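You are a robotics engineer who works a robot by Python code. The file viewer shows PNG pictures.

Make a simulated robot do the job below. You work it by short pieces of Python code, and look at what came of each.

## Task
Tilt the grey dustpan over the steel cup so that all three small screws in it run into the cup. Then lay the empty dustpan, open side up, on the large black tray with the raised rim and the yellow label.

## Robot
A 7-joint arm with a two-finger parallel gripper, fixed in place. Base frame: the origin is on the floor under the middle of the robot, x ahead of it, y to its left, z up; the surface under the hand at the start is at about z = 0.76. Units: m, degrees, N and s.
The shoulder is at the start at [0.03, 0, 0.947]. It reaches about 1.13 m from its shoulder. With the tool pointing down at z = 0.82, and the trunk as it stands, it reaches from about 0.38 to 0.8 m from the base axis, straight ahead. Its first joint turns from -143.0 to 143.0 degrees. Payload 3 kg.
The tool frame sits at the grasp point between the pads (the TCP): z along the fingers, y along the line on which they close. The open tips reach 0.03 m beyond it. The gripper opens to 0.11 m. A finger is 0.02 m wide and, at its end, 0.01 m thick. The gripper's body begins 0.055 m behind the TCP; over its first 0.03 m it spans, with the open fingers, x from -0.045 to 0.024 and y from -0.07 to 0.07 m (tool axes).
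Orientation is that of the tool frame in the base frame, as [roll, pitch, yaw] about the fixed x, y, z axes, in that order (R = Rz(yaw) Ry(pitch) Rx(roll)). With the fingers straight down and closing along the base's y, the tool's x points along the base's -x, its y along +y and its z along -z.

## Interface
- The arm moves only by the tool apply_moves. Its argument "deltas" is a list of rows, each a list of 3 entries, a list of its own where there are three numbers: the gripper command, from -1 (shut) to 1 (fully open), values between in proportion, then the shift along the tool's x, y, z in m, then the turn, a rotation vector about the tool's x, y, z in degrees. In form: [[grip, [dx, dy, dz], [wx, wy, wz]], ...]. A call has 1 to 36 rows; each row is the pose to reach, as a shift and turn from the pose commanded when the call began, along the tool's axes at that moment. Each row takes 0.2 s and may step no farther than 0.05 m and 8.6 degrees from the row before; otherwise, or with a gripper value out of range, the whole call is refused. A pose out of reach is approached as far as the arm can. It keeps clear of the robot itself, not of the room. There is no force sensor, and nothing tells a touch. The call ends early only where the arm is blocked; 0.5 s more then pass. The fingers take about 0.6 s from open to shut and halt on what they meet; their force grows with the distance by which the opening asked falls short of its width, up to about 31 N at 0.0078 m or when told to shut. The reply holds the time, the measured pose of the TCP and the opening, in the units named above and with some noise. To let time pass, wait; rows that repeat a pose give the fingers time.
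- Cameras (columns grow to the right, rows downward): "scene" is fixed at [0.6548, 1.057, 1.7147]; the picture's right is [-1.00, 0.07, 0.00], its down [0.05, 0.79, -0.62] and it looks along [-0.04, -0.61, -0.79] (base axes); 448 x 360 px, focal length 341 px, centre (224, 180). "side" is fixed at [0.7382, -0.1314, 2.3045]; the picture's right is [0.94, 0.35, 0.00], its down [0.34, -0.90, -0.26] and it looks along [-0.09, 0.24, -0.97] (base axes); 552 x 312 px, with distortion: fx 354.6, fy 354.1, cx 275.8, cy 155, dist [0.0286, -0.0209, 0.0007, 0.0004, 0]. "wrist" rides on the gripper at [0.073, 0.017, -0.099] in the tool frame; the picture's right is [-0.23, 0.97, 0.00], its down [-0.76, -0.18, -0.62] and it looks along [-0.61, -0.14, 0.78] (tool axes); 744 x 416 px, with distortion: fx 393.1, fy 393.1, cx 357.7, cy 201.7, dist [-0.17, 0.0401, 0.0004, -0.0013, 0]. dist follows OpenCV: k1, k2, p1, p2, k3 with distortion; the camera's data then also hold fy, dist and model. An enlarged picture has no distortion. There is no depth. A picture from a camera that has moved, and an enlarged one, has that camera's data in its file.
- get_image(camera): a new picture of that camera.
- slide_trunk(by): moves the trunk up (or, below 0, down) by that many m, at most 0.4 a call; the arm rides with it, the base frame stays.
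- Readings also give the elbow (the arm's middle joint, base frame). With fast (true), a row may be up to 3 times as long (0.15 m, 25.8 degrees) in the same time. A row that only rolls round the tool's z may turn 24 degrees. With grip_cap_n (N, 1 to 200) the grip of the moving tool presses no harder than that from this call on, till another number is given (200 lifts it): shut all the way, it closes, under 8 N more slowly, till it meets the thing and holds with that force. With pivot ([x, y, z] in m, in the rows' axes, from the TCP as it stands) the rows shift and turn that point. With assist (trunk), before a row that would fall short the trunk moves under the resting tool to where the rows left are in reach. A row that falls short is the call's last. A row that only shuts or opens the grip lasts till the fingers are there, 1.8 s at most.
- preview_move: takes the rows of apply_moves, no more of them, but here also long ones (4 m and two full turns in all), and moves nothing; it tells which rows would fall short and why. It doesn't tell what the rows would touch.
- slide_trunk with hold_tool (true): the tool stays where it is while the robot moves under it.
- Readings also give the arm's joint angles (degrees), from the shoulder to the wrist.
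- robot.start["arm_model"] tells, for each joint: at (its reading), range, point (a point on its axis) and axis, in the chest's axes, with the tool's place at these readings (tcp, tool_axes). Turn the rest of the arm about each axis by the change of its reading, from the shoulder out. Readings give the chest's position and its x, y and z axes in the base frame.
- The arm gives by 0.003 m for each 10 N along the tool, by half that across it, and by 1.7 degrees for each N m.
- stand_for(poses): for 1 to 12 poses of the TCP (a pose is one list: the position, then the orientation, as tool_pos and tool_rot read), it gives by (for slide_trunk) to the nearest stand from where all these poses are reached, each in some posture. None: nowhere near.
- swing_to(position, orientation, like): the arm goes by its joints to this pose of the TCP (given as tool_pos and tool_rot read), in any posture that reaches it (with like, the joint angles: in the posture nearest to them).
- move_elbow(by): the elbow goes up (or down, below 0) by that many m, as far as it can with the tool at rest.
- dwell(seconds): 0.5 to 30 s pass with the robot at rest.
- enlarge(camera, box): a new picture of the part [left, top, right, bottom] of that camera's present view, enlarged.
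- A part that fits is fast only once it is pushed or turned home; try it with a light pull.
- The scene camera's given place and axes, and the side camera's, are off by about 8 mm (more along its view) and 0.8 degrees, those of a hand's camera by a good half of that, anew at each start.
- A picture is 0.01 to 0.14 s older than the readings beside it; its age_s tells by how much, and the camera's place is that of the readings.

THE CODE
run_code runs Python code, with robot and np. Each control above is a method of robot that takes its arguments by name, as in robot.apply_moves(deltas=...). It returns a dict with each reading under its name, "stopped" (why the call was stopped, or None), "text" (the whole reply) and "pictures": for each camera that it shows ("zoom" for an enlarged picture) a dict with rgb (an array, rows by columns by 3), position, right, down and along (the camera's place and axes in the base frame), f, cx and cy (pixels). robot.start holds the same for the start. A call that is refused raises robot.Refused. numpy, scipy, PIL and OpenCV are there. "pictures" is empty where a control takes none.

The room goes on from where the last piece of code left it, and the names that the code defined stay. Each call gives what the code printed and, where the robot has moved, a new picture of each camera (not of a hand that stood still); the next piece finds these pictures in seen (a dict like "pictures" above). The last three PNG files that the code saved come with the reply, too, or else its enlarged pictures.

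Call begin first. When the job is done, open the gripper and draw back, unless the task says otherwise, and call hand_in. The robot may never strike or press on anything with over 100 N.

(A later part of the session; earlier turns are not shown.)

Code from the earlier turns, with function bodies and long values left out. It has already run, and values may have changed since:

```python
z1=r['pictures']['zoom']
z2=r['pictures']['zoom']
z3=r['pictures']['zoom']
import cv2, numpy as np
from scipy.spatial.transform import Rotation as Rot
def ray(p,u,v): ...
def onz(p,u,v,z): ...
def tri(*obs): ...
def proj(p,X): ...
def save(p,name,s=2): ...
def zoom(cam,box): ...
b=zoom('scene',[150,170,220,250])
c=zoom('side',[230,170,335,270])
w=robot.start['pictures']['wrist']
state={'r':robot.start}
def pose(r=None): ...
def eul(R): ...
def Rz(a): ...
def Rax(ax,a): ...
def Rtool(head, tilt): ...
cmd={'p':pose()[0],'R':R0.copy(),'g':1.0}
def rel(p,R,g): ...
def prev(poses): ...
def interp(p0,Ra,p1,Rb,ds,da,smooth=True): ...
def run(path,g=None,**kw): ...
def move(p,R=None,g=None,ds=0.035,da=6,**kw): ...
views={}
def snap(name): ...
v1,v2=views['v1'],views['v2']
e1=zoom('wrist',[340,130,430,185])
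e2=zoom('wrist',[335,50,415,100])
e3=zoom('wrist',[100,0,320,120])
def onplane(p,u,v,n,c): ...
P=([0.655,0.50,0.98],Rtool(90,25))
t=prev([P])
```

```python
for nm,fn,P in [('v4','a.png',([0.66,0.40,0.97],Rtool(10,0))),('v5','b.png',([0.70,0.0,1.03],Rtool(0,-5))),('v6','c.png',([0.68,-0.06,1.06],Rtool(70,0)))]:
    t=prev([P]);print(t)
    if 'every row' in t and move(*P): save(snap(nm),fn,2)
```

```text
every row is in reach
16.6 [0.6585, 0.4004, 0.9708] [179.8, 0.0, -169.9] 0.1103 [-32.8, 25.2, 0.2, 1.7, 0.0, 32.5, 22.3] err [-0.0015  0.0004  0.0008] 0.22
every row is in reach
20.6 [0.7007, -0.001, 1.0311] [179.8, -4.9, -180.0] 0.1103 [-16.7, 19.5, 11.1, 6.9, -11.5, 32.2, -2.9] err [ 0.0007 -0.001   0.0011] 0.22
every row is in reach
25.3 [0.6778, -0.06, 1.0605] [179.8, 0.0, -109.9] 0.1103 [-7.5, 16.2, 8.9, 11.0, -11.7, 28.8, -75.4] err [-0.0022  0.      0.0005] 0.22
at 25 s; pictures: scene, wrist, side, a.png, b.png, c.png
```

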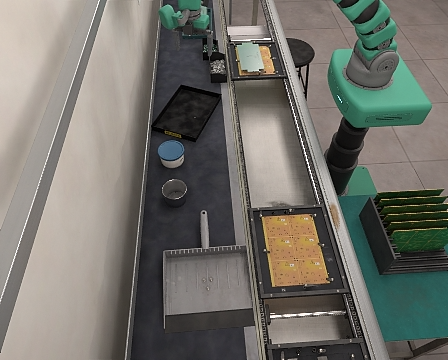

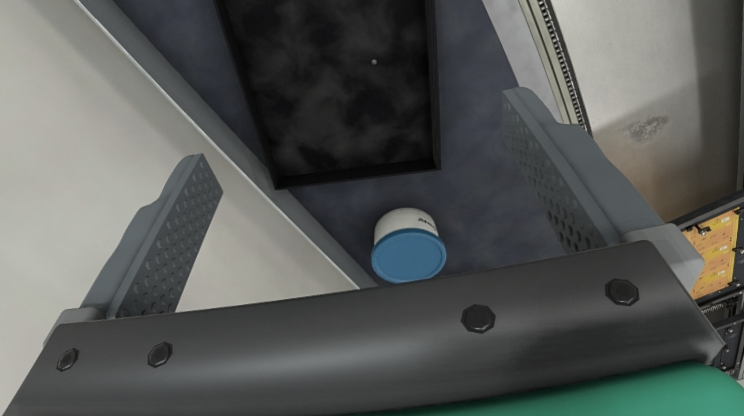

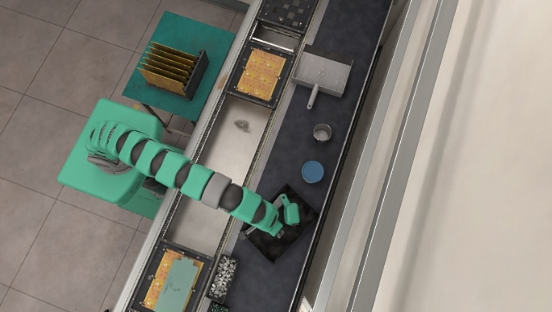

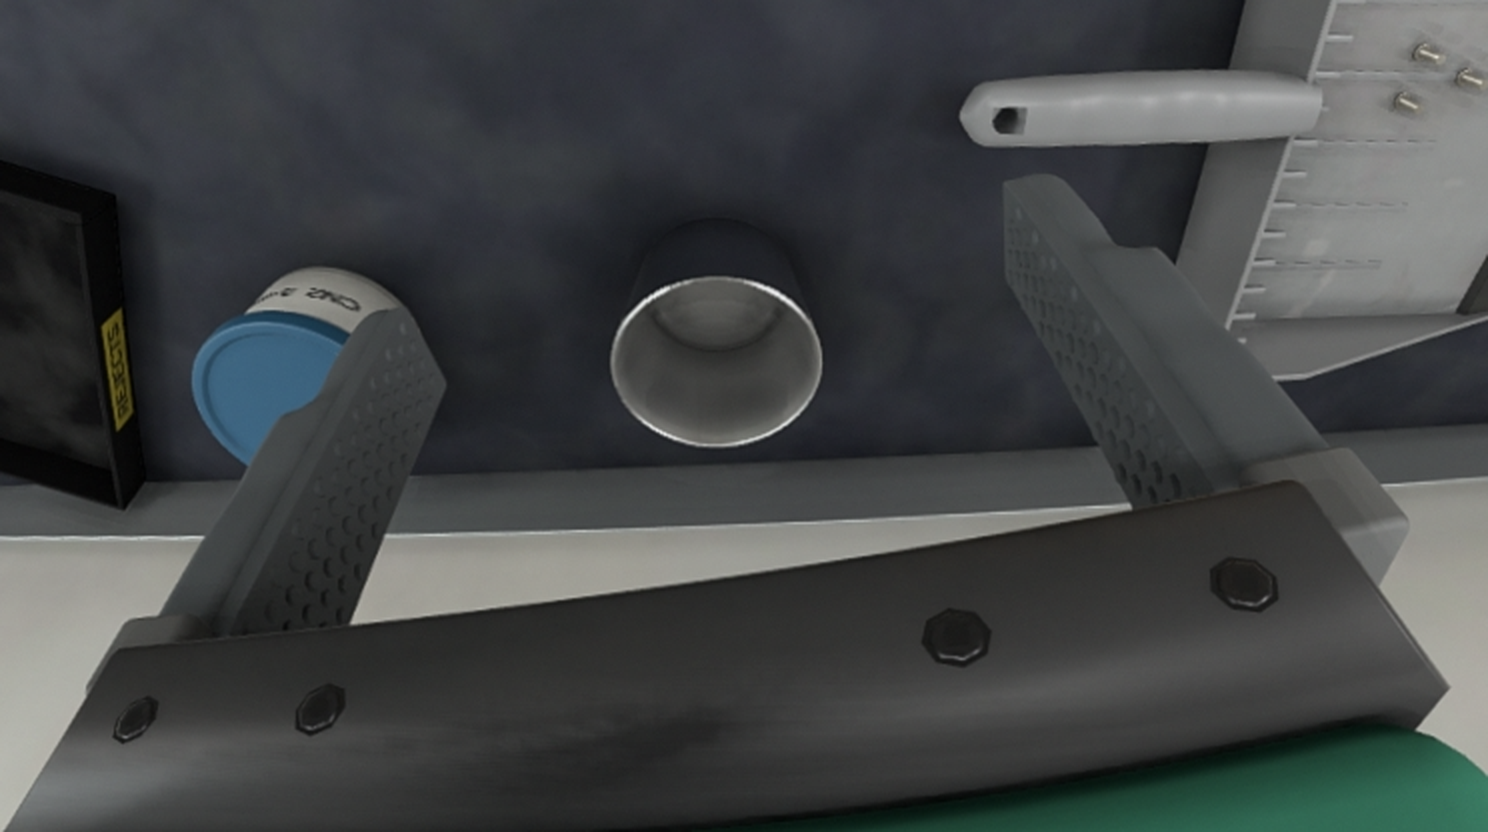

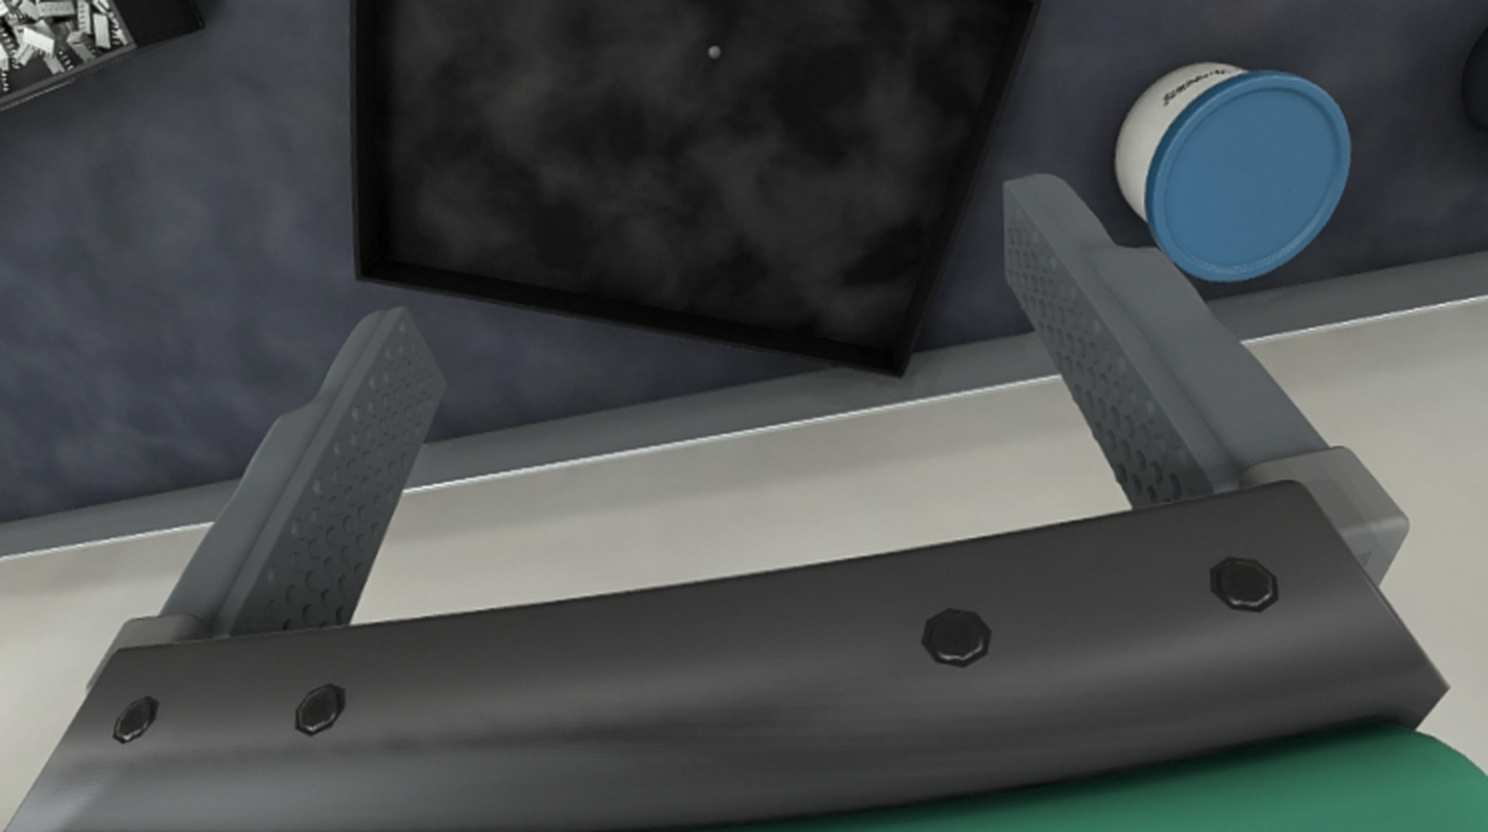

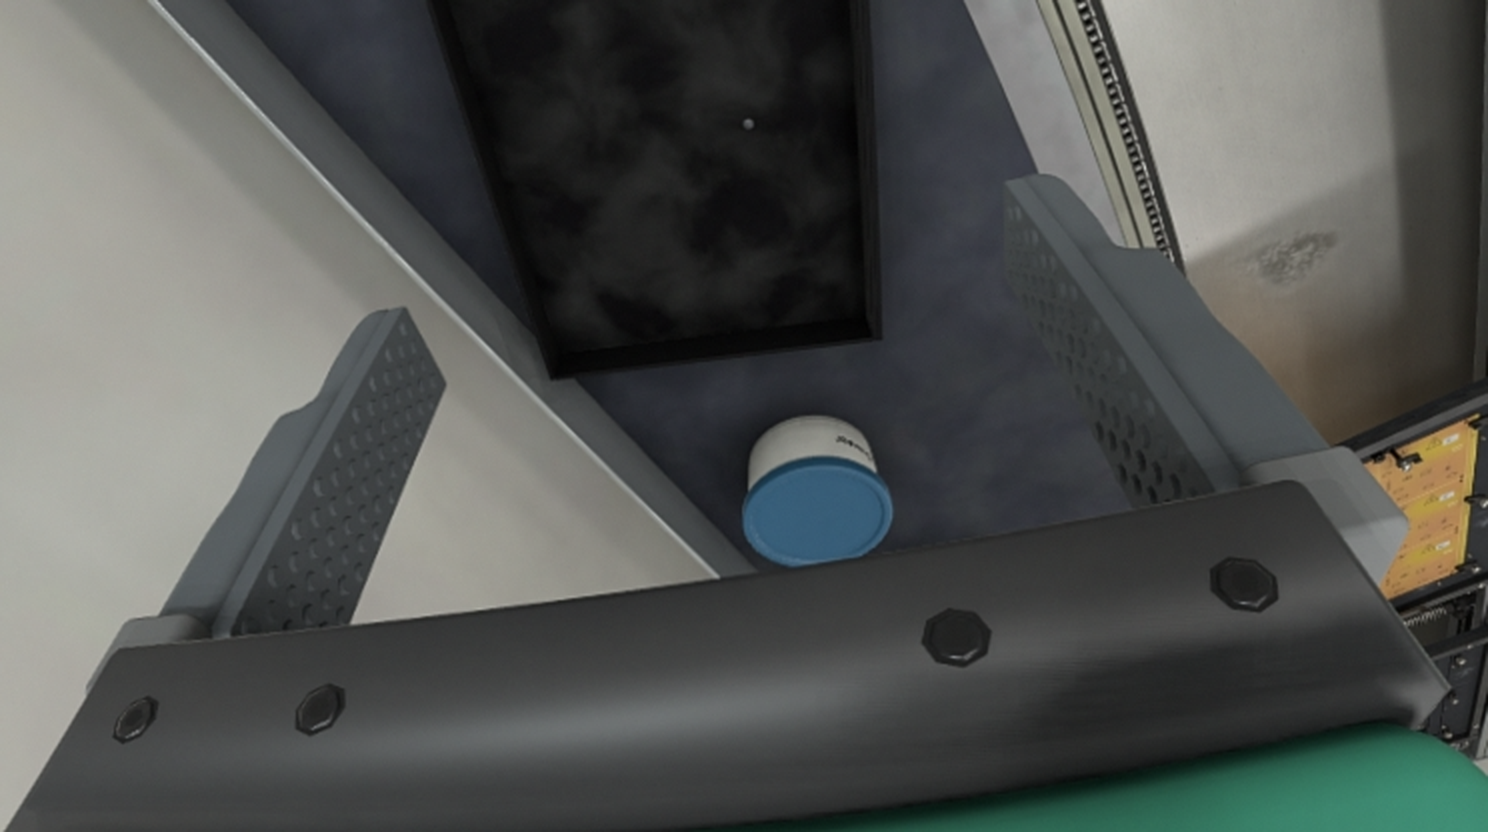

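```python
from scipy.optimize import least_squares
V=dict(views);V.update(w=w,z1=z1,z2=z2,z3=z3,c=c,b=b,e1=e1,e2=e2,e3=e3)
grp={k:'wrist' for k in V};grp.update(z1='scene',z2='scene',b='scene',z3='side',c='side')
sub={k:k for k in V};sub.update(e1='v2',e2='v2',e3='v2')
sc={k:2 for k in V};sc.update(w=1,z1=1,z2=1,z3=1,e1=1.5,e2=1.5,e3=1.5)
obs={
'farTop':dict(v1=(779,540),v2=(485,320),v3=(407,208),w=(708,160),z1=(104,130),z3=(324,158)),
'nearTop':dict(v3=(1009,65),z1=(318,116),z3=(185,115)),
'farBot':dict(v1=(775,486),v3=(420,125),w=(688,143),z3=(320,171)),
'hole':dict(v1=(873,338),v2=(254,93),v4=(1009,121),w=(658,98),z1=(207,33),z3=(233,194),b=(616,387)),
'lipFar':dict(e1=(838,432),z1=(108,343),z3=(353,65),v3=(589,351)),
'lipNear':dict(z1=(340,323),z3=(222,25),v2=(1100,47)),
'footFar':dict(e1=(510,369),v3=(567,324),v4=(1458,310),z1=(109,296)),
'footNear':dict(v2=(1026,21),v3=(956,244),z1=(334,278)),
'wallKink':dict(v2=(578,343),v3=(466,276),v4=(1304,378)),
's1':dict(e2=(690,469),v3=(738,231),v4=(1480,81),v1=(1000,519)),
's2':dict(e2=(478,276),v3=(747,195),v4=(1440,58),v1=(1002,491)),
's3':dict(e2=(360,464),v3=(707,205),v4=(1417,106),v1=(975,503)),
'speck':dict(w=(272.5,163.5),v5=(714,52),v6=(748,124),z2=(236,114),c=(510,280)),
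'T0':dict(w=(370,151),v6=(882,339),z2=(238,165),c=(579,86)),
'T1':dict(w=(345,252),v6=(551,379),v5=(903,377),v4=(124,509),z2=(132,134),c=(780,286)),
'T2':dict(v5=(357,279),z2=(203,35),c=(492,596)),
'T3':dict(w=(154,117),z2=(300,58),c=(285,381)),
}
circ={'cup':dict(v4=[(612,360),(821,360),(716,278),(716,446),(645,298),(790,300),(650,424),(790,421)],v1=[(520,275),(688,288),(600,209),(610,354)],v2=[(0,141),(108,235),(55,268),(70,177)],b=[(243,182),(463,168),(360,86),(345,262)],z3=[(244,266),(294,266),(269,242),(269,290)]),
 'tub':dict(v5=[(1350,150),(1228,281),(1156,200),(1280,78)],v6=[(743,517),(892,510),(815,565),(815,468)],w=[(408,208),(478,201),(443,231)],z2=[(147,194),(210,190),(180,169)])}
names=list(obs);subs=sorted({sub[k] for k in V if grp[k]=='wrist'})
def corr(p,d):
    q=dict(p);M=np.stack([p['right'],p['down'],p['along']],1)
    M2=M@Rot.from_rotvec(d[3:]).as_matrix()
    q['position']=p['position']+M@d[:3];q['right'],q['down'],q['along']=M2.T
    return q
def unpack(x):
    G=dict(wrist=x[0:6],scene=x[6:12],side=x[12:18]);i=18
    S={s:x[i+6*j:i+6*j+6] for j,s in enumerate(subs)};i+=6*len(subs)
    X={n:x[i+3*j:i+3*j+3] for j,n in enumerate(names)};i+=3*len(names)
    C={n:x[i+4*j:i+4*j+4] for j,n in enumerate(circ)}
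    return G,S,X,C
def cams(G,S): return {k:corr(V[k],G[grp[k]]+(S[sub[k]] if grp[k]=='wrist' else 0)) for k in V}
def res(x,show=False):
    G,S,X,C=unpack(x);Q=cams(G,S);r=[]
    r+=list(G['wrist']/np.r_[[.004]*3,[np.radians(.45)]*3])
    for g in('scene','side'): r+=list(G[g]/np.r_[.008,.008,.016,[np.radians(.8)]*3])
    for s in S.values(): r+=list(s/np.r_[[.0006]*3,[np.radians(.1)]*3])
    for n in names:
        for k,uv in obs[n].items():
            e=proj(Q[k],X[n])[0]-np.array(uv)/sc[k]
            sg=0.8 if k[0]!='e' else 3
            r+=list(e/sg)
            if show and np.linalg.norm(e/sg)>1.5: print(n,k,e)
    for n in circ:
        for k,L in circ[n].items():
            for uv in L:
                P=onz(Q[k],uv[0]/sc[k],uv[1]/sc[k],C[n][2]);r.append((np.linalg.norm(P[:2]-C[n][:2])-C[n][3])/0.001)
    return np.array(r)
x0=np.r_[np.zeros(18+6*len(subs)),np.concatenate([tri(*[(V[k],uv[0]/sc[k],uv[1]/sc[k]) for k,uv in obs[n].items()])[0] for n in names]),.76,.4,.82,.037,.78,.25,.82,.04]
sol=least_squares(res,x0,loss='soft_l1',x_scale=0.001)
G,S,X,C=unpack(sol.x);rr=res(sol.x,True);print(rr.std())
for g in G: print(g,G[g][:3],np.degrees(G[g][3:]))
for n in X: print(n,X[n])
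print(C)
Q=cams(G,S)
```

```text
farTop v2 [0.0493 2.7607]
farTop z1 [1.0237 0.6951]
farTop z3 [-0.1593  1.3219]
hole w [0.7087 1.181 ]
lipFar v3 [1.2246 0.4515]
footNear v2 [ 1.7367 -0.113 ]
footNear z1 [-2.073  -0.3087]
s1 v4 [0.8195 1.0118]
T1 w [-1.1941 -0.2217]
T1 c [ 1.7314 -0.7851]
0.6453376817691009
wrist [ 0.0015 -0.0005  0.0025] [-0.7039  0.144  -0.1654]
scene [ 0.0113 -0.0035 -0.0109] [-0.2822 -0.1046 -0.1599]
side [0.0013 0.0017 0.0072] [-0.2705  0.1587  0.1845]
farTop [0.7899 0.6095 0.8176]
nearTop [0.5483 0.6058 0.8164]
farBot [0.7914 0.612  0.7671]
hole [0.6707 0.4946 0.8281]
lipFar [0.7849 0.823  0.7698]
lipNear [0.5441 0.8184 0.7683]
footFar [0.7841 0.7778 0.7746]
footNear [0.5488 0.7738 0.7743]
wallKink [0.7894 0.6598 0.8172]
s1 [0.6675 0.7135 0.7834]
s2 [0.6578 0.6886 0.7834]
s3 [0.6778 0.6888 0.7835]
speck [ 0.6949 -0.0011  0.775 ]
T0 [0.6931 0.1376 0.7941]
T1 [0.8663 0.0586 0.7953]
T2 [ 0.7526 -0.1944  0.7956]
T3 [ 0.5789 -0.1148  0.7978]
{'cup': array([0.7629, 0.3978, 0.8298, 0.0394]), 'tub': array([0.7805, 0.2185, 0.8247, 0.0463])}
at 25 s; pictures: none, as the robot has not moved
```

```python
for uv in [(850,393),(700,348),(550,310),(400,274),(200,219)]:
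    print(onplane(Q['e3'],uv[0]/1.5,uv[1]/1.5,[1,0,0],0.670))
for uv in [(1280,103),(1200,106),(1100,108),(1000,113)]:
    print('v4',onplane(Q['v4'],uv[0]/2,uv[1]/2,[1,0,0],0.670))
print('handle width',onz(Q['b'],591/2,550/2,0.815),onz(Q['b'],660/2,545/2,0.815),onz(Q['b'],602/2,690/2,0.812),onz(Q['b'],664/2,686/2,0.812))
L=[('v5',0,556),('v5',1488,297),('v6',153,0),('v6',720,577),('v4',0,537),('v4',1130,505),('v1',115,0),('v1',683,580),('v3',0,22),('v3',350,330)]
s=least_squares(lambda x:[onz(Q[k],u/2,v/2,x[1])[0]-x[0] for k,u,v in L],[0.88,0.82]);print('upstand',s.x,s.fun)
for k in('e1',):
  for nm,(u,v) in dict(floor0=(0,240),foot=(510,369),crest=(543,398),wallend=(758,420),lip=(838,432),walltop=(0,447)).items():
    print(nm,onplane(Q['e1'],u/1.5,v/1.5,[1,0.019,0],0.7845+0.019*0.778))
AM=robot.start['arm_model']
def fk(q,dz=0,chain=False):
    R=np.eye(3);t=np.zeros(3);pts=[]
    for i in range(7):
        a=np.array(AM['axis'][i]);p=np.array(AM['point'][i])
        pts.append(R@p+t)
        Ri=Rot.from_rotvec(a*np.radians(q[i]-AM['at'][i])).as_matrix()
        t=t+R@(p-Ri@p);R=R@Ri
    o=np.array(robot.start['chest position'])+[0,0,dz]
    P=R@np.array(AM['tcp'])+t+o;Rt=R@np.array(AM['tool_axes']).T
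    return (P,Rt,np.array(pts)+o) if chain else (P,Rt)
r=state['r'];print(r['text']);P,Rt=fk(r['joint angles']);print(P,eul(Rt))
P,Rt=fk([-22.3, 25.2, -6.1, 2.8, 23.8, 26.3, -57.2]);print(P,eul(Rt))
```

```text
[0.67   0.5958 0.8106]
[0.67   0.5692 0.812 ]
[0.67   0.5449 0.815 ]
[0.67   0.5225 0.8182]
[0.67   0.495  0.8206]
v4 [0.67  0.605 0.808]
v4 [0.67   0.5689 0.8143]
v4 [0.67   0.5296 0.8186]
v4 [0.67   0.4932 0.8239]
handle width [0.6812 0.55   0.815 ] [0.6581 0.5495 0.815 ] [0.6789 0.6003 0.812 ] [0.6587 0.6002 0.812 ]
upstand [0.8646 0.8179] [ 0.0022  0.0019  0.0027  0.0022  0.0001  0.0005 -0.0094 -0.0001 -0.0003
  0.0002]
floor0 [0.7857 0.7157 0.7736]
foot [0.7845 0.7779 0.7739]
crest [0.7844 0.7818 0.7769]
wallend [0.7839 0.811  0.7723]
lip [0.7837 0.8222 0.7711]
walltop [0.7857 0.7143 0.8009]
time_s: 25.3
tool_pos: [0.6778, -0.06, 1.0605]
tool_rot: [179.8, 0.0, -109.9]
width: 0.1103
joint angles: [-7.5, 16.2, 8.9, 11.0, -11.7, 28.8, -75.4]
elbow: [0.4505, -0.0407, 1.3651]
joints allow a turn about the tool's z of: [260.0, -90.0]
trunk travel left (down, up): [-0.325, 0.165]
chest position: [0.001, 0.0006, 1.0315]
chest axes: [[1.0, 0.0, -0.0007], [0.0, 1.0, 0.0], [0.0007, 0.0, 1.0]]
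[ 0.6556 -0.0352  1.0077] [ 179.7084   -0.0776 -109.8299]
[0.5779 0.4518 0.8842] [-179.9513   24.9551  -90.0197]
at 25 s; pictures: none, as the robot has not moved
```

```python
def Rpan(h,th,ph): return Rz(h)@Rax([0,1,0],th)@Rax([1,0,0],ph)
H0=91.1;O0=np.array([0.6692,0.6077,0.767])
CUP=np.array([0.7629,0.3978,0.830])
def grasp(al,back=0.04,up=0.05): return np.array([-back,0,up]),Rtool(0,al)
def tool_for(pt_pan,pt_w,Rp,gr):
    return pt_w+Rp@(gr[0]-pt_pan),Rp@gr[1]
def p6(P): return [*map(float,P[0]),*map(float,eul(P[1]))]
for al in (50,60):
    gr=grasp(al)
    print('grasp',al,robot.stand_for(poses=[p6(tool_for(np.zeros(3),O0,Rpan(H0,0,0),gr))])['text'])
    for sgn in (1,-1):
        cor=np.array([0.213,-0.117*sgn,0.003])
        for h in (30,60,90,120):
            out=[]
            for th in (15,45,60,70,80):
                out.append(robot.stand_for(poses=[p6(tool_for(cor,CUP,Rpan(h,th,30*sgn),gr))])['text'][4:])
            print(al,sgn,h,out)
```

```text
grasp 50 by: 0.0
50 1 30 ['0.0', '0.1', 'None', 'None', 'None']
50 1 60 ['0.0', '0.1', 'None', 'None', 'None']
50 1 90 ['0.0', 'None', 'None', 'None', 'None']
50 1 120 ['None', 'None', 'None', 'None', 'None']
50 -1 30 ['0.0', '0.1', 'None', 'None', 'None']
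50 -1 60 ['0.0', '0.1', 'None', 'None', 'None']
50 -1 90 ['0.1', 'None', 'None', 'None', 'None']
50 -1 120 ['None', 'None', 'None', 'None', 'None']
grasp 60 by: 0.0
60 1 30 ['0.0', '0.0', 'None', 'None', 'None']
60 1 60 ['0.0', '0.0', 'None', 'None', 'None']
60 1 90 ['0.0', '0.1', 'None', 'None', 'None']
60 1 120 ['None', 'None', 'None', 'None', 'None']
60 -1 30 ['0.0', '0.0', 'None', 'None', 'None']
60 -1 60 ['0.0', '0.1', 'None', 'None', 'None']
60 -1 90 ['0.1', 'None', 'None', 'None', 'None']
60 -1 120 ['None', 'None', 'None', 'None', 'None']
at 25 s; pictures: scene, wrist, side
```

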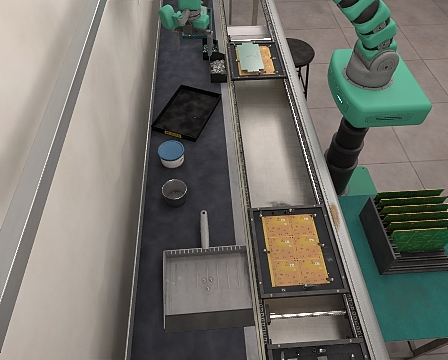

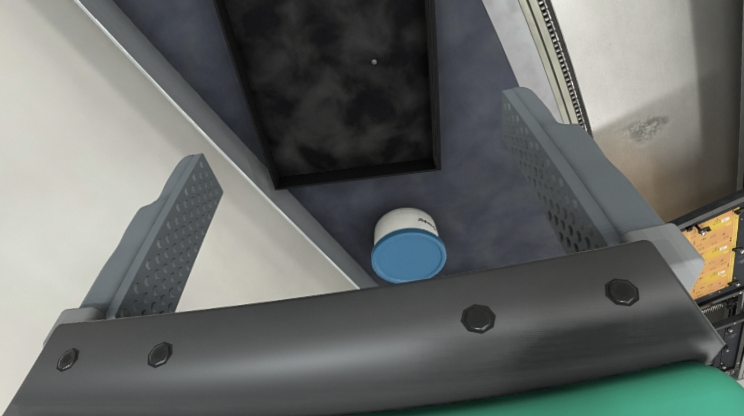

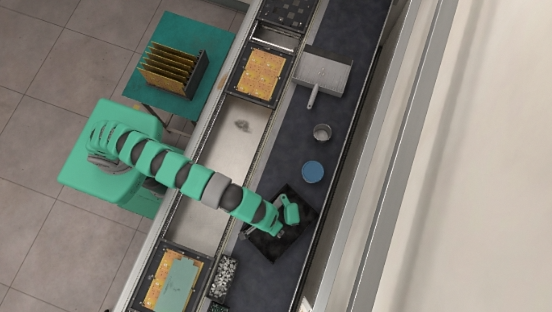

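```python
def wristpt(P): return P[0]-0.195*P[1][:,2]
for al in (55,62):
    gr=grasp(al,0.035,0.052)
    for sgn in (1,-1):
      cor=np.array([0.213,-0.105*sgn,0.003])
      for ph in (10,20,30):
        out=[]
        for th in (50,55,60,65,70,75):
            hs=np.arange(-90,180,5)
            def tgt(h): return CUP+Rz(h)@np.array([-0.012,0,0.005])
            rad=[np.linalg.norm(wristpt(tool_for(cor,tgt(h),Rpan(h,th,ph*sgn),gr))[:2]-[0.03,0]) for h in hs]
            h=hs[int(np.argmin(rad))]
            P=tool_for(cor,tgt(h),Rpan(h,th,ph*sgn),gr)
            t=robot.stand_for(poses=[p6(P)])['text'][4:]
            out.append(f"{th}:h{h} r{min(rad):.3f} z{wristpt(P)[2]:.2f} {t}")
            if t=='None':break
        print(al,sgn,ph,out)
```

```text
55 1 10 ['50:h55 r0.676 z1.26 0.0', '55:h65 r0.708 z1.27 0.1', '60:h80 r0.736 z1.28 0.1', '65:h100 r0.755 z1.28 None']
55 1 20 ['50:h45 r0.696 z1.27 0.1', '55:h55 r0.732 z1.28 0.1', '60:h70 r0.765 z1.28 None']
55 1 30 ['50:h35 r0.706 z1.27 0.1', '55:h35 r0.745 z1.28 0.1', '60:h40 r0.783 z1.28 None']
55 -1 10 ['50:h0 r0.676 z1.26 0.0', '55:h-10 r0.708 z1.27 0.1', '60:h-20 r0.736 z1.28 0.1', '65:h-45 r0.755 z1.28 None']
55 -1 20 ['50:h10 r0.696 z1.27 0.1', '55:h5 r0.732 z1.28 0.1', '60:h-10 r0.765 z1.28 None']
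55 -1 30 ['50:h25 r0.706 z1.27 0.1', '55:h20 r0.745 z1.28 0.1', '60:h15 r0.783 z1.28 None']
62 1 10 ['50:h55 r0.654 z1.26 0.0', '55:h60 r0.686 z1.27 0.1', '60:h70 r0.717 z1.28 0.1', '65:h85 r0.742 z1.28 0.1', '70:h110 r0.755 z1.28 None']
62 1 20 ['50:h45 r0.672 z1.26 0.0', '55:h50 r0.708 z1.28 0.1', '60:h60 r0.742 z1.28 0.1', '65:h80 r0.771 z1.29 None']
62 1 30 ['50:h35 r0.684 z1.27 0.1', '55:h40 r0.722 z1.28 0.1', '60:h45 r0.760 z1.29 None']
62 -1 10 ['50:h5 r0.654 z1.26 0.0', '55:h-5 r0.686 z1.27 0.1', '60:h-15 r0.717 z1.28 0.1', '65:h-30 r0.742 z1.28 0.1', '70:h-55 r0.754 z1.28 None']
62 -1 20 ['50:h10 r0.672 z1.26 0.0', '55:h5 r0.708 z1.28 0.1', '60:h-5 r0.742 z1.28 0.1', '65:h-25 r0.771 z1.29 None']
62 -1 30 ['50:h20 r0.684 z1.27 0.0', '55:h20 r0.722 z1.28 0.1', '60:h10 r0.760 z1.29 None']
at 25 s; pictures: scene, wrist, side
```

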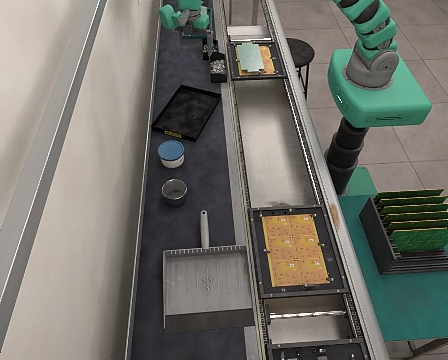

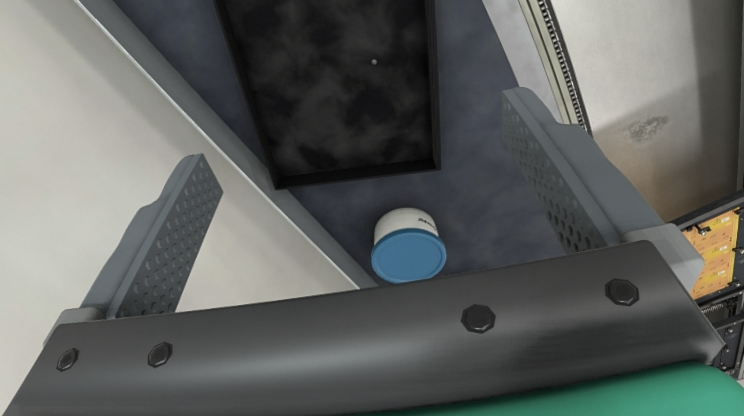

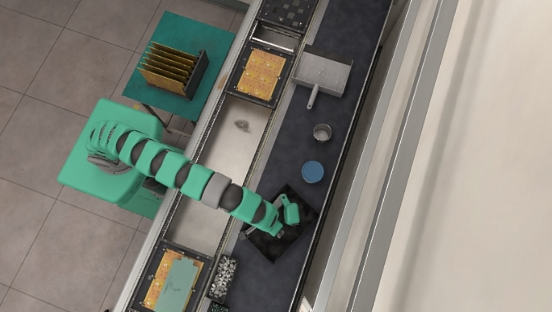

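```python
r=robot.slide_trunk(by=0.16);state['r']=r;print(r['text'])
cmd['p']=pose()[0]
def ok(P): return robot.stand_for(poses=[p6(P)])['text'][4:]
for al,back,up in ((55,0.038,0.05),(60,0.038,0.054),(62,0.078,0.05),(65,0.078,0.052)):
    gr=grasp(al,back,up)
    print('grasp',al,back,ok(tool_for(np.zeros(3),O0,Rpan(H0,0,0),gr)))
    cor=np.array([0.213,-0.105,0.003])
    for ph in (8,20):
        out=[]
        for th in (57.5,60,62.5,65,67.5,70,72.5,75):
            hs=np.arange(-90,180,5)
            def tgt(h): return CUP+Rz(h)@np.array([-0.012,0,0.005])
            rad=[np.linalg.norm(wristpt(tool_for(cor,tgt(h),Rpan(h,th,ph),gr))[:2]-[0.03,0]) for h in hs]
            h=hs[int(np.argmin(rad))]
            P=tool_for(cor,tgt(h),Rpan(h,th,ph),gr)
            t=ok(P)
            out.append(f"{th}:h{h} r{min(rad):.3f} z{wristpt(P)[2]:.2f} {t}")
            if t=='None':break
        print('  ',ph,out[-3:])
```

```text
time_s: 28.0
tool_pos: [0.6793, -0.0608, 1.2202]
tool_rot: [179.8, 0.0, -109.9]
width: 0.1103
joint angles: [-6.5, 16.2, 8.2, 11.0, -10.8, 28.8, -75.3]
elbow: [0.4493, -0.0371, 1.528]
trunk travel left (down, up): [-0.485, 0.005]
chest position: [0.0014, -0.0012, 1.1898]
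chest axes: [[1.0, 0.0, -0.0008], [0.0, 1.0, 0.0001], [0.0008, -0.0001, 1.0]]
grasp 55 0.038 -0.1
   8 ['70:h125 r0.752 z1.28 0.0', '72.5:h140 r0.747 z1.28 0.0', '75:h150 r0.739 z1.28 0.0']
   20 ['57.5:h60 r0.746 z1.28 0.0', '60:h65 r0.762 z1.28 None']
grasp 60 0.038 -0.1
   8 ['70:h115 r0.751 z1.28 0.0', '72.5:h130 r0.749 z1.28 0.0', '75:h140 r0.743 z1.28 0.0']
   20 ['57.5:h55 r0.732 z1.28 0.0', '60:h65 r0.749 z1.29 0.0', '62.5:h70 r0.765 z1.29 None']
grasp 62 0.078 -0.1
   8 ['70:h100 r0.745 z1.32 0.0', '72.5:h115 r0.749 z1.32 0.0', '75:h130 r0.748 z1.32 0.0']
   20 ['60:h55 r0.722 z1.32 0.0', '62.5:h60 r0.740 z1.32 0.0', '65:h70 r0.757 z1.32 None']
grasp 65 0.078 -0.1
   8 ['70:h95 r0.741 z1.32 0.0', '72.5:h110 r0.747 z1.32 0.0', '75:h125 r0.748 z1.32 0.0']
   20 ['62.5:h60 r0.732 z1.32 0.0', '65:h70 r0.749 z1.33 0.0', '67.5:h80 r0.765 z1.33 None']
at 28 s; pictures: scene, wrist, side
```

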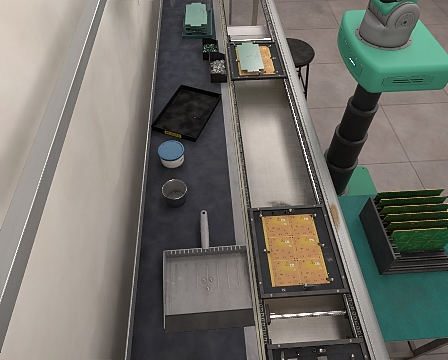

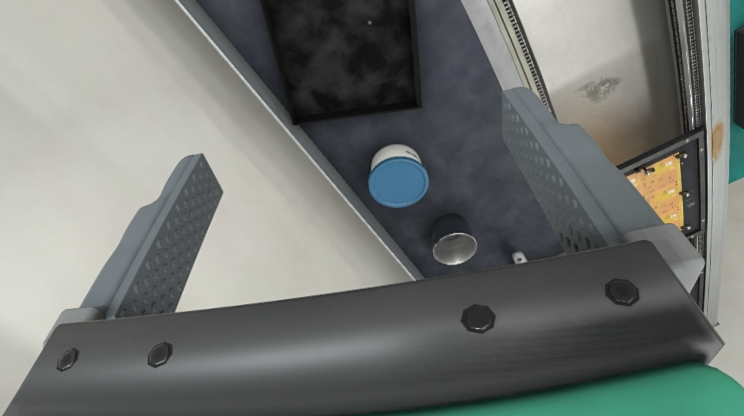

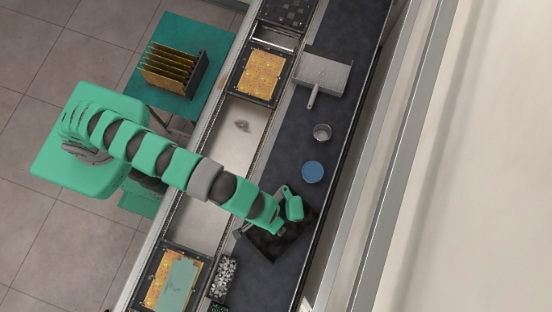

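```python
r=robot.slide_trunk(by=-0.15);state['r']=r
cmd['p']=pose()[0]
GR=grasp(55,0.040,0.0515)
PG,RG=tool_for(np.zeros(3),O0,Rpan(H0,0,0),GR);print(PG,eul(RG))
t=prev([(PG+[0,-0.02,0.12],RG),(PG+[0,0,0.05],RG),(PG,RG)]);print(t)
if 'every row' in t:
    move(PG+[0,-0.02,0.12],RG,g=0.1)
    move(PG+[0,0,0.055],RG,ds=0.02)
    save(snap('g1'),'a.png',2)
    save(zoom('scene',[150,150,260,270]),'b.png',2)
```

```text
[0.67   0.5677 0.8185] [180.   55.  -88.9]
every row is in reach
36.0 [0.6714, 0.5476, 0.9376] [179.7, 54.9, -89.4] 0.0605 [-47.1, 27.7, 14.5, 5.1, 54.2, 22.3, -91.7] err [ 0.0014 -0.0001 -0.0009] 0.32
37.5 [0.6721, 0.5684, 0.874] [179.7, 54.9, -89.3] 0.0605 [-47.4, 31.3, 13.5, 2.5, 59.1, 22.2, -90.5] err [0.0021 0.0007 0.0005] 0.25
at 38 s; pictures: scene, wrist, side, a.png, b.png
```

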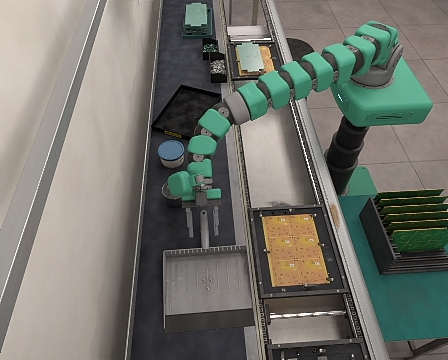

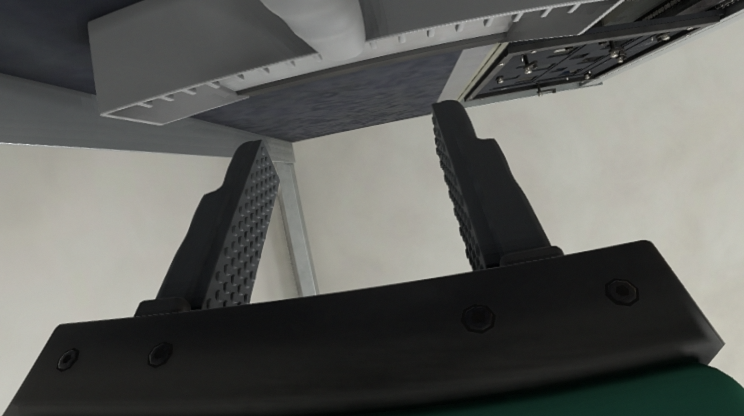

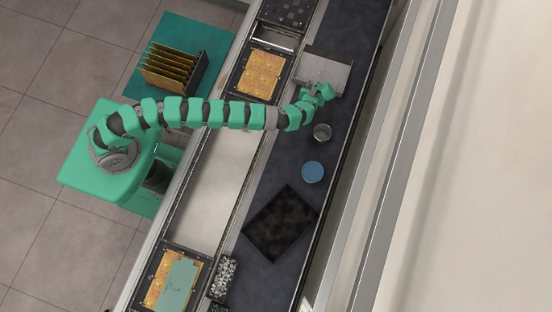

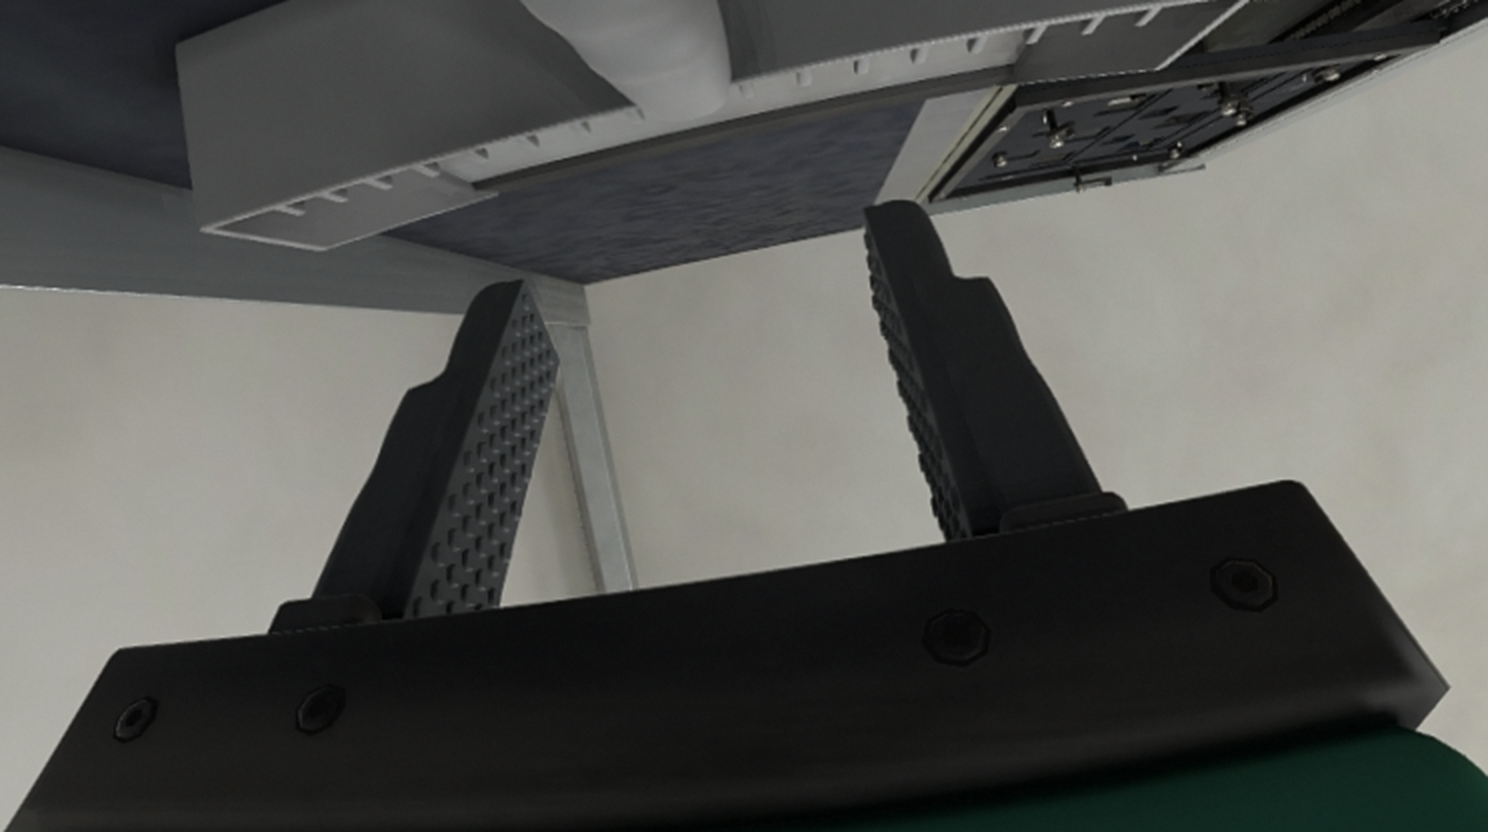

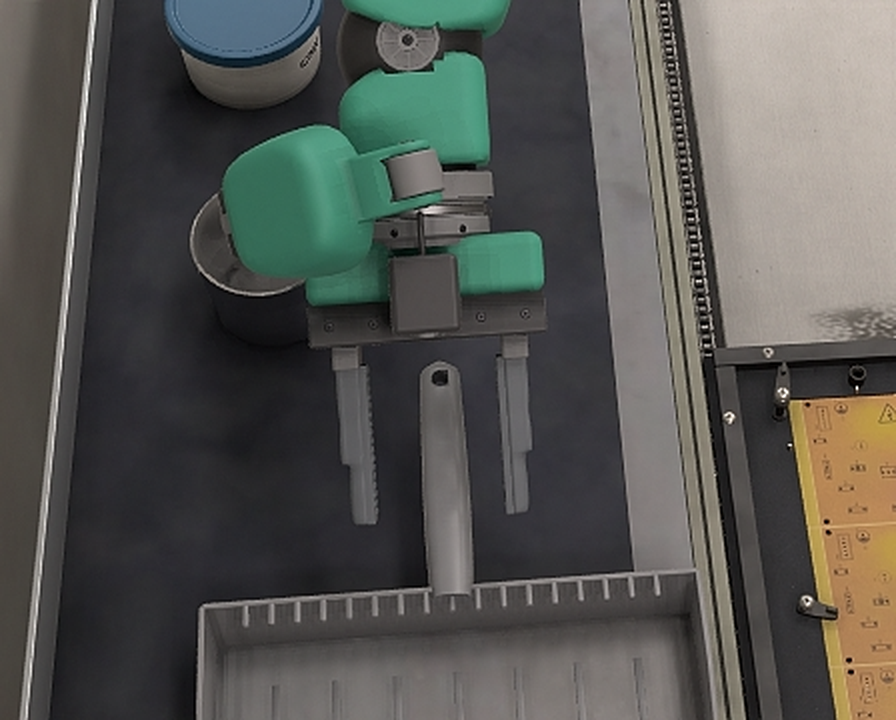

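```python
def cw(p): return corr(p,G['wrist'])
g1=cw(views['g1'])
print(proj(g1,[X['farTop'],X['farBot'],X['wallKink'],[0.6692,0.6077,0.817]])*2)
move(PG+[-0.002,-0.001,0.012],RG,ds=0.015)
save(snap('g2'),'a.png',2)
save(zoom('scene',[160,170,250,270]),'b.png',2)
save(zoom('side',[280,70,350,150]),'c.png',2)
```

```text
[[199.081  239.3491]
 [175.2537  47.7359]
 [319.7711 256.2004]
 [681.5323 104.4137]]
39.1 [0.6702, 0.5663, 0.8291] [179.7, 55.0, -89.4] 0.0605 [-43.7, 32.7, 10.9, 2.6, 62.2, 21.2, -93.8] err [ 0.0022 -0.0004 -0.0014] 0.31
at 39 s; pictures: scene, wrist, side, a.png, b.png, c.png
```

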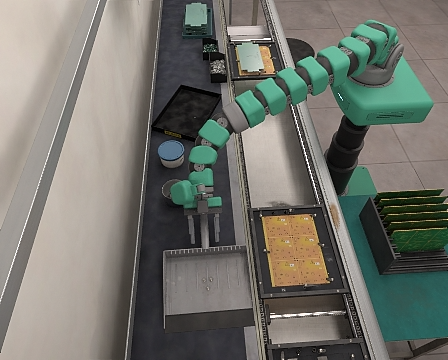

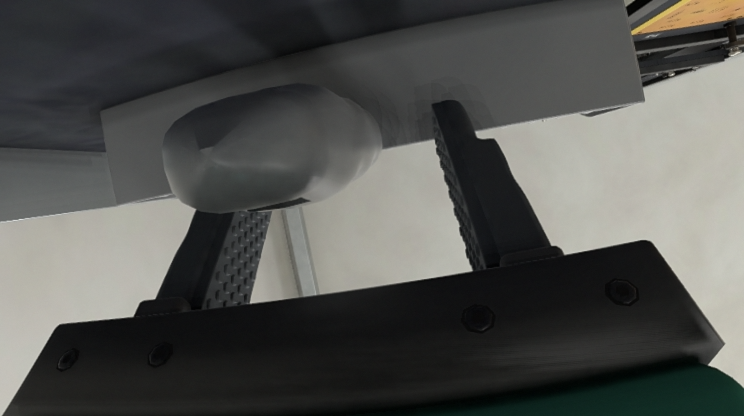

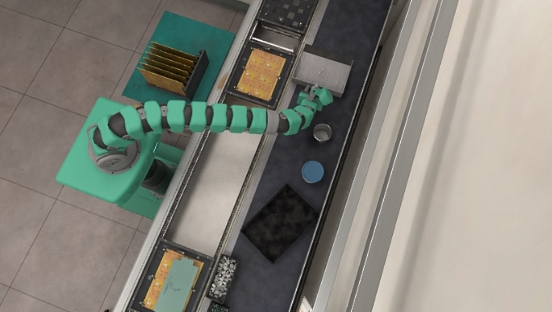

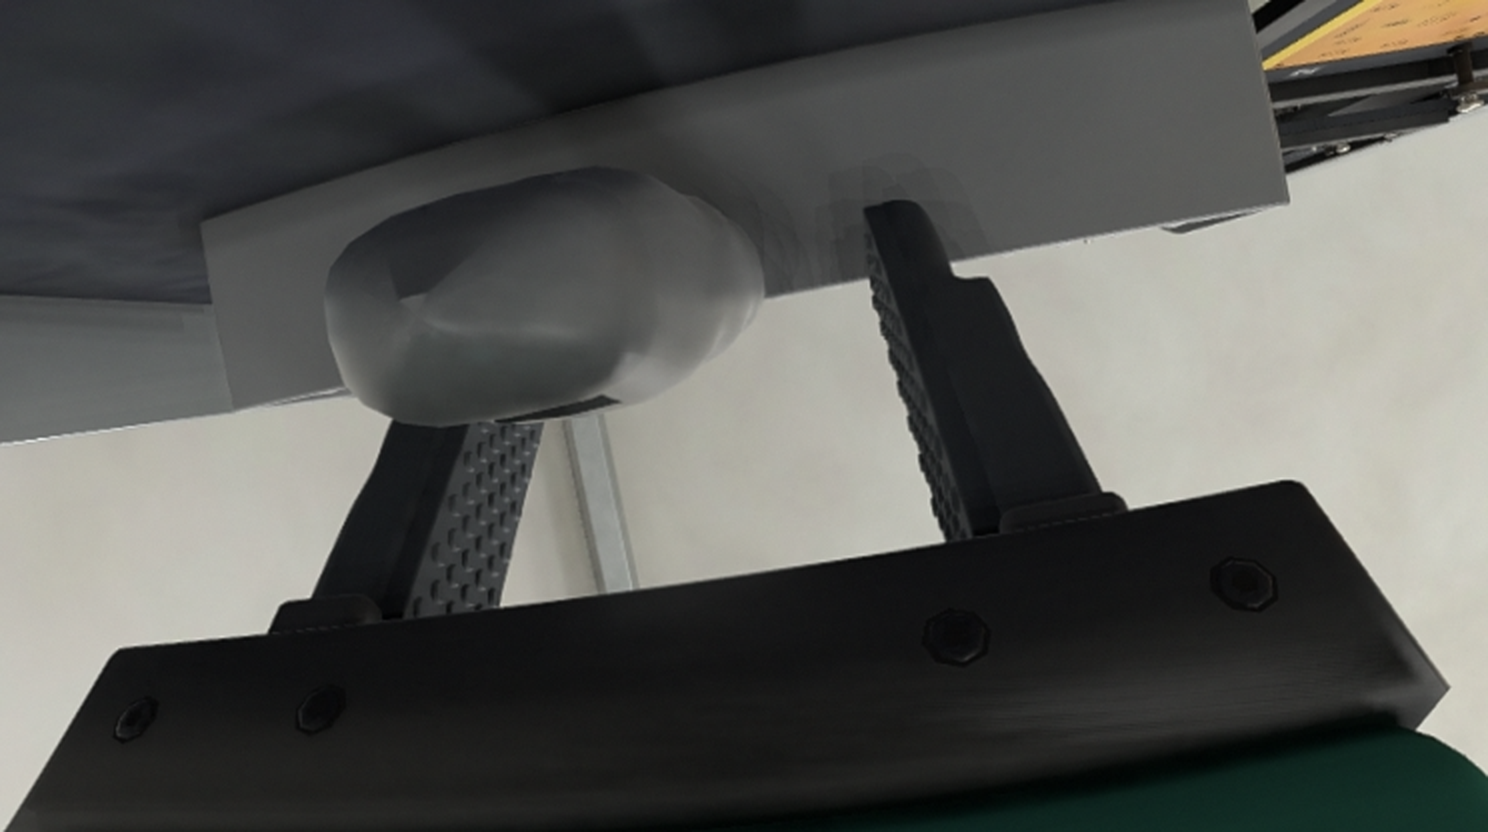

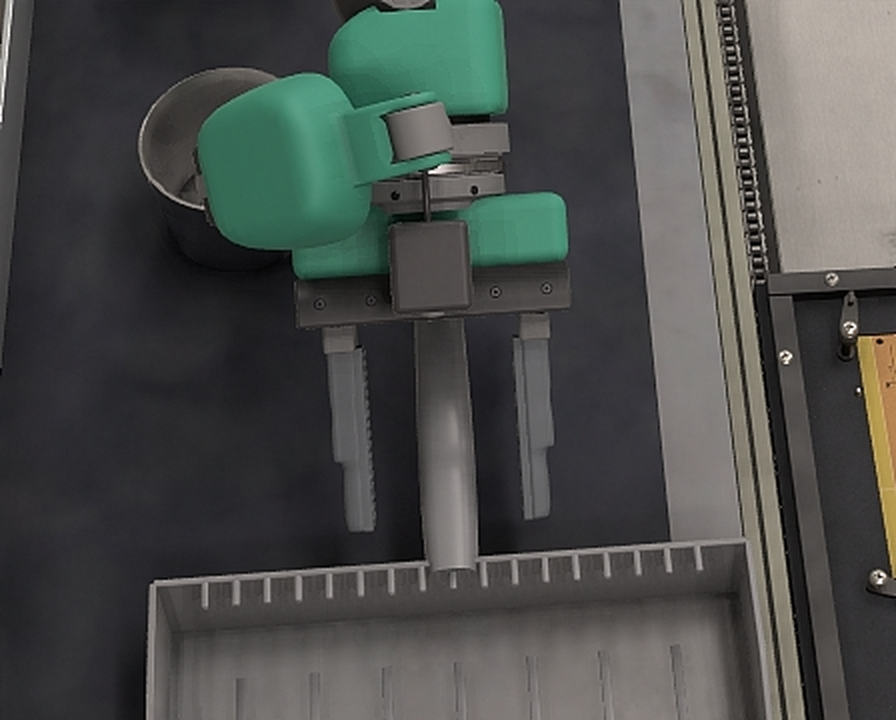

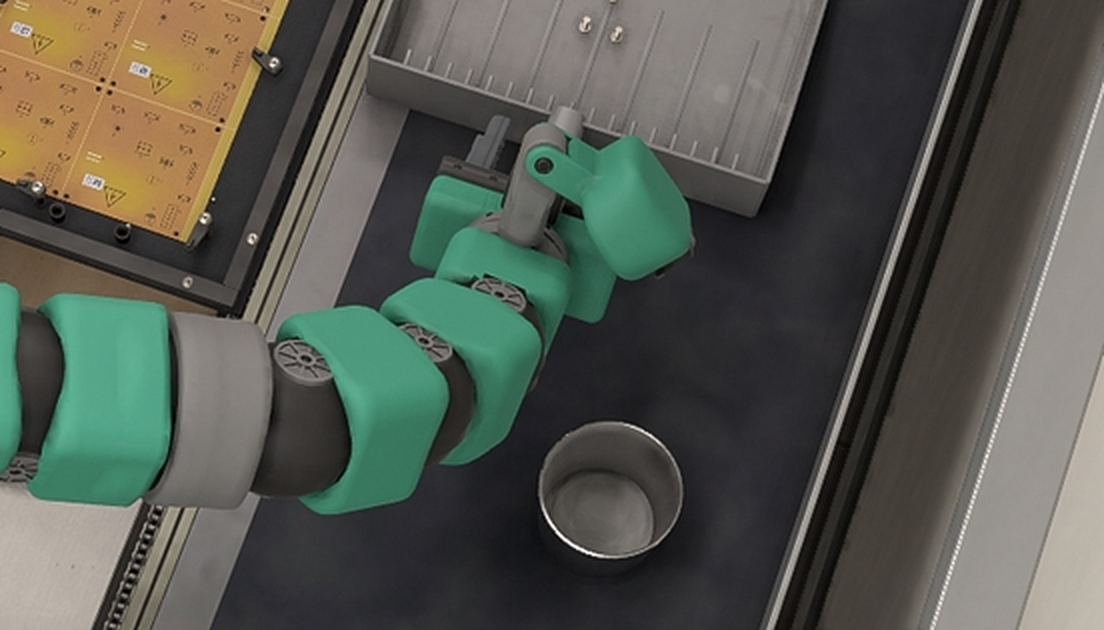

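```python
move(PG+[-0.002,0.001,0.001],RG,ds=0.008)
save(snap('g3'),'a.png',1.5)
run([(cmd['p'],cmd['R'])]*2,g=-0.45)
run([(cmd['p'],cmd['R'])]*5,g=-1)
PGm,RGm=pose()
save(snap('g4'),'b.png',1.5)
save(zoom('scene',[150,190,270,340]),'c.png',2)
```

```text
40.0 [0.6694, 0.5681, 0.819] [179.8, 54.8, -89.3] 0.0605 [-43.3, 33.4, 10.5, 1.9, 62.5, 21.2, -92.9] err [ 0.0014 -0.0006 -0.0005] 0.33
40.8 [0.669, 0.5682, 0.8185] [179.8, 54.9, -89.5] 0.0304 [-43.3, 33.4, 10.5, 1.9, 62.6, 21.2, -92.9] err [ 0.001  -0.0005 -0.001 ] 0.46
42.6 [0.6694, 0.5689, 0.8195] [179.8, 54.7, -89.3] 0.0218 [-43.4, 33.4, 10.5, 2.0, 62.5, 21.1, -93.1] err [0.0014 0.0002 0.    ] 0.4
at 43 s; pictures: scene, wrist, side, a.png, b.png, c.png
```

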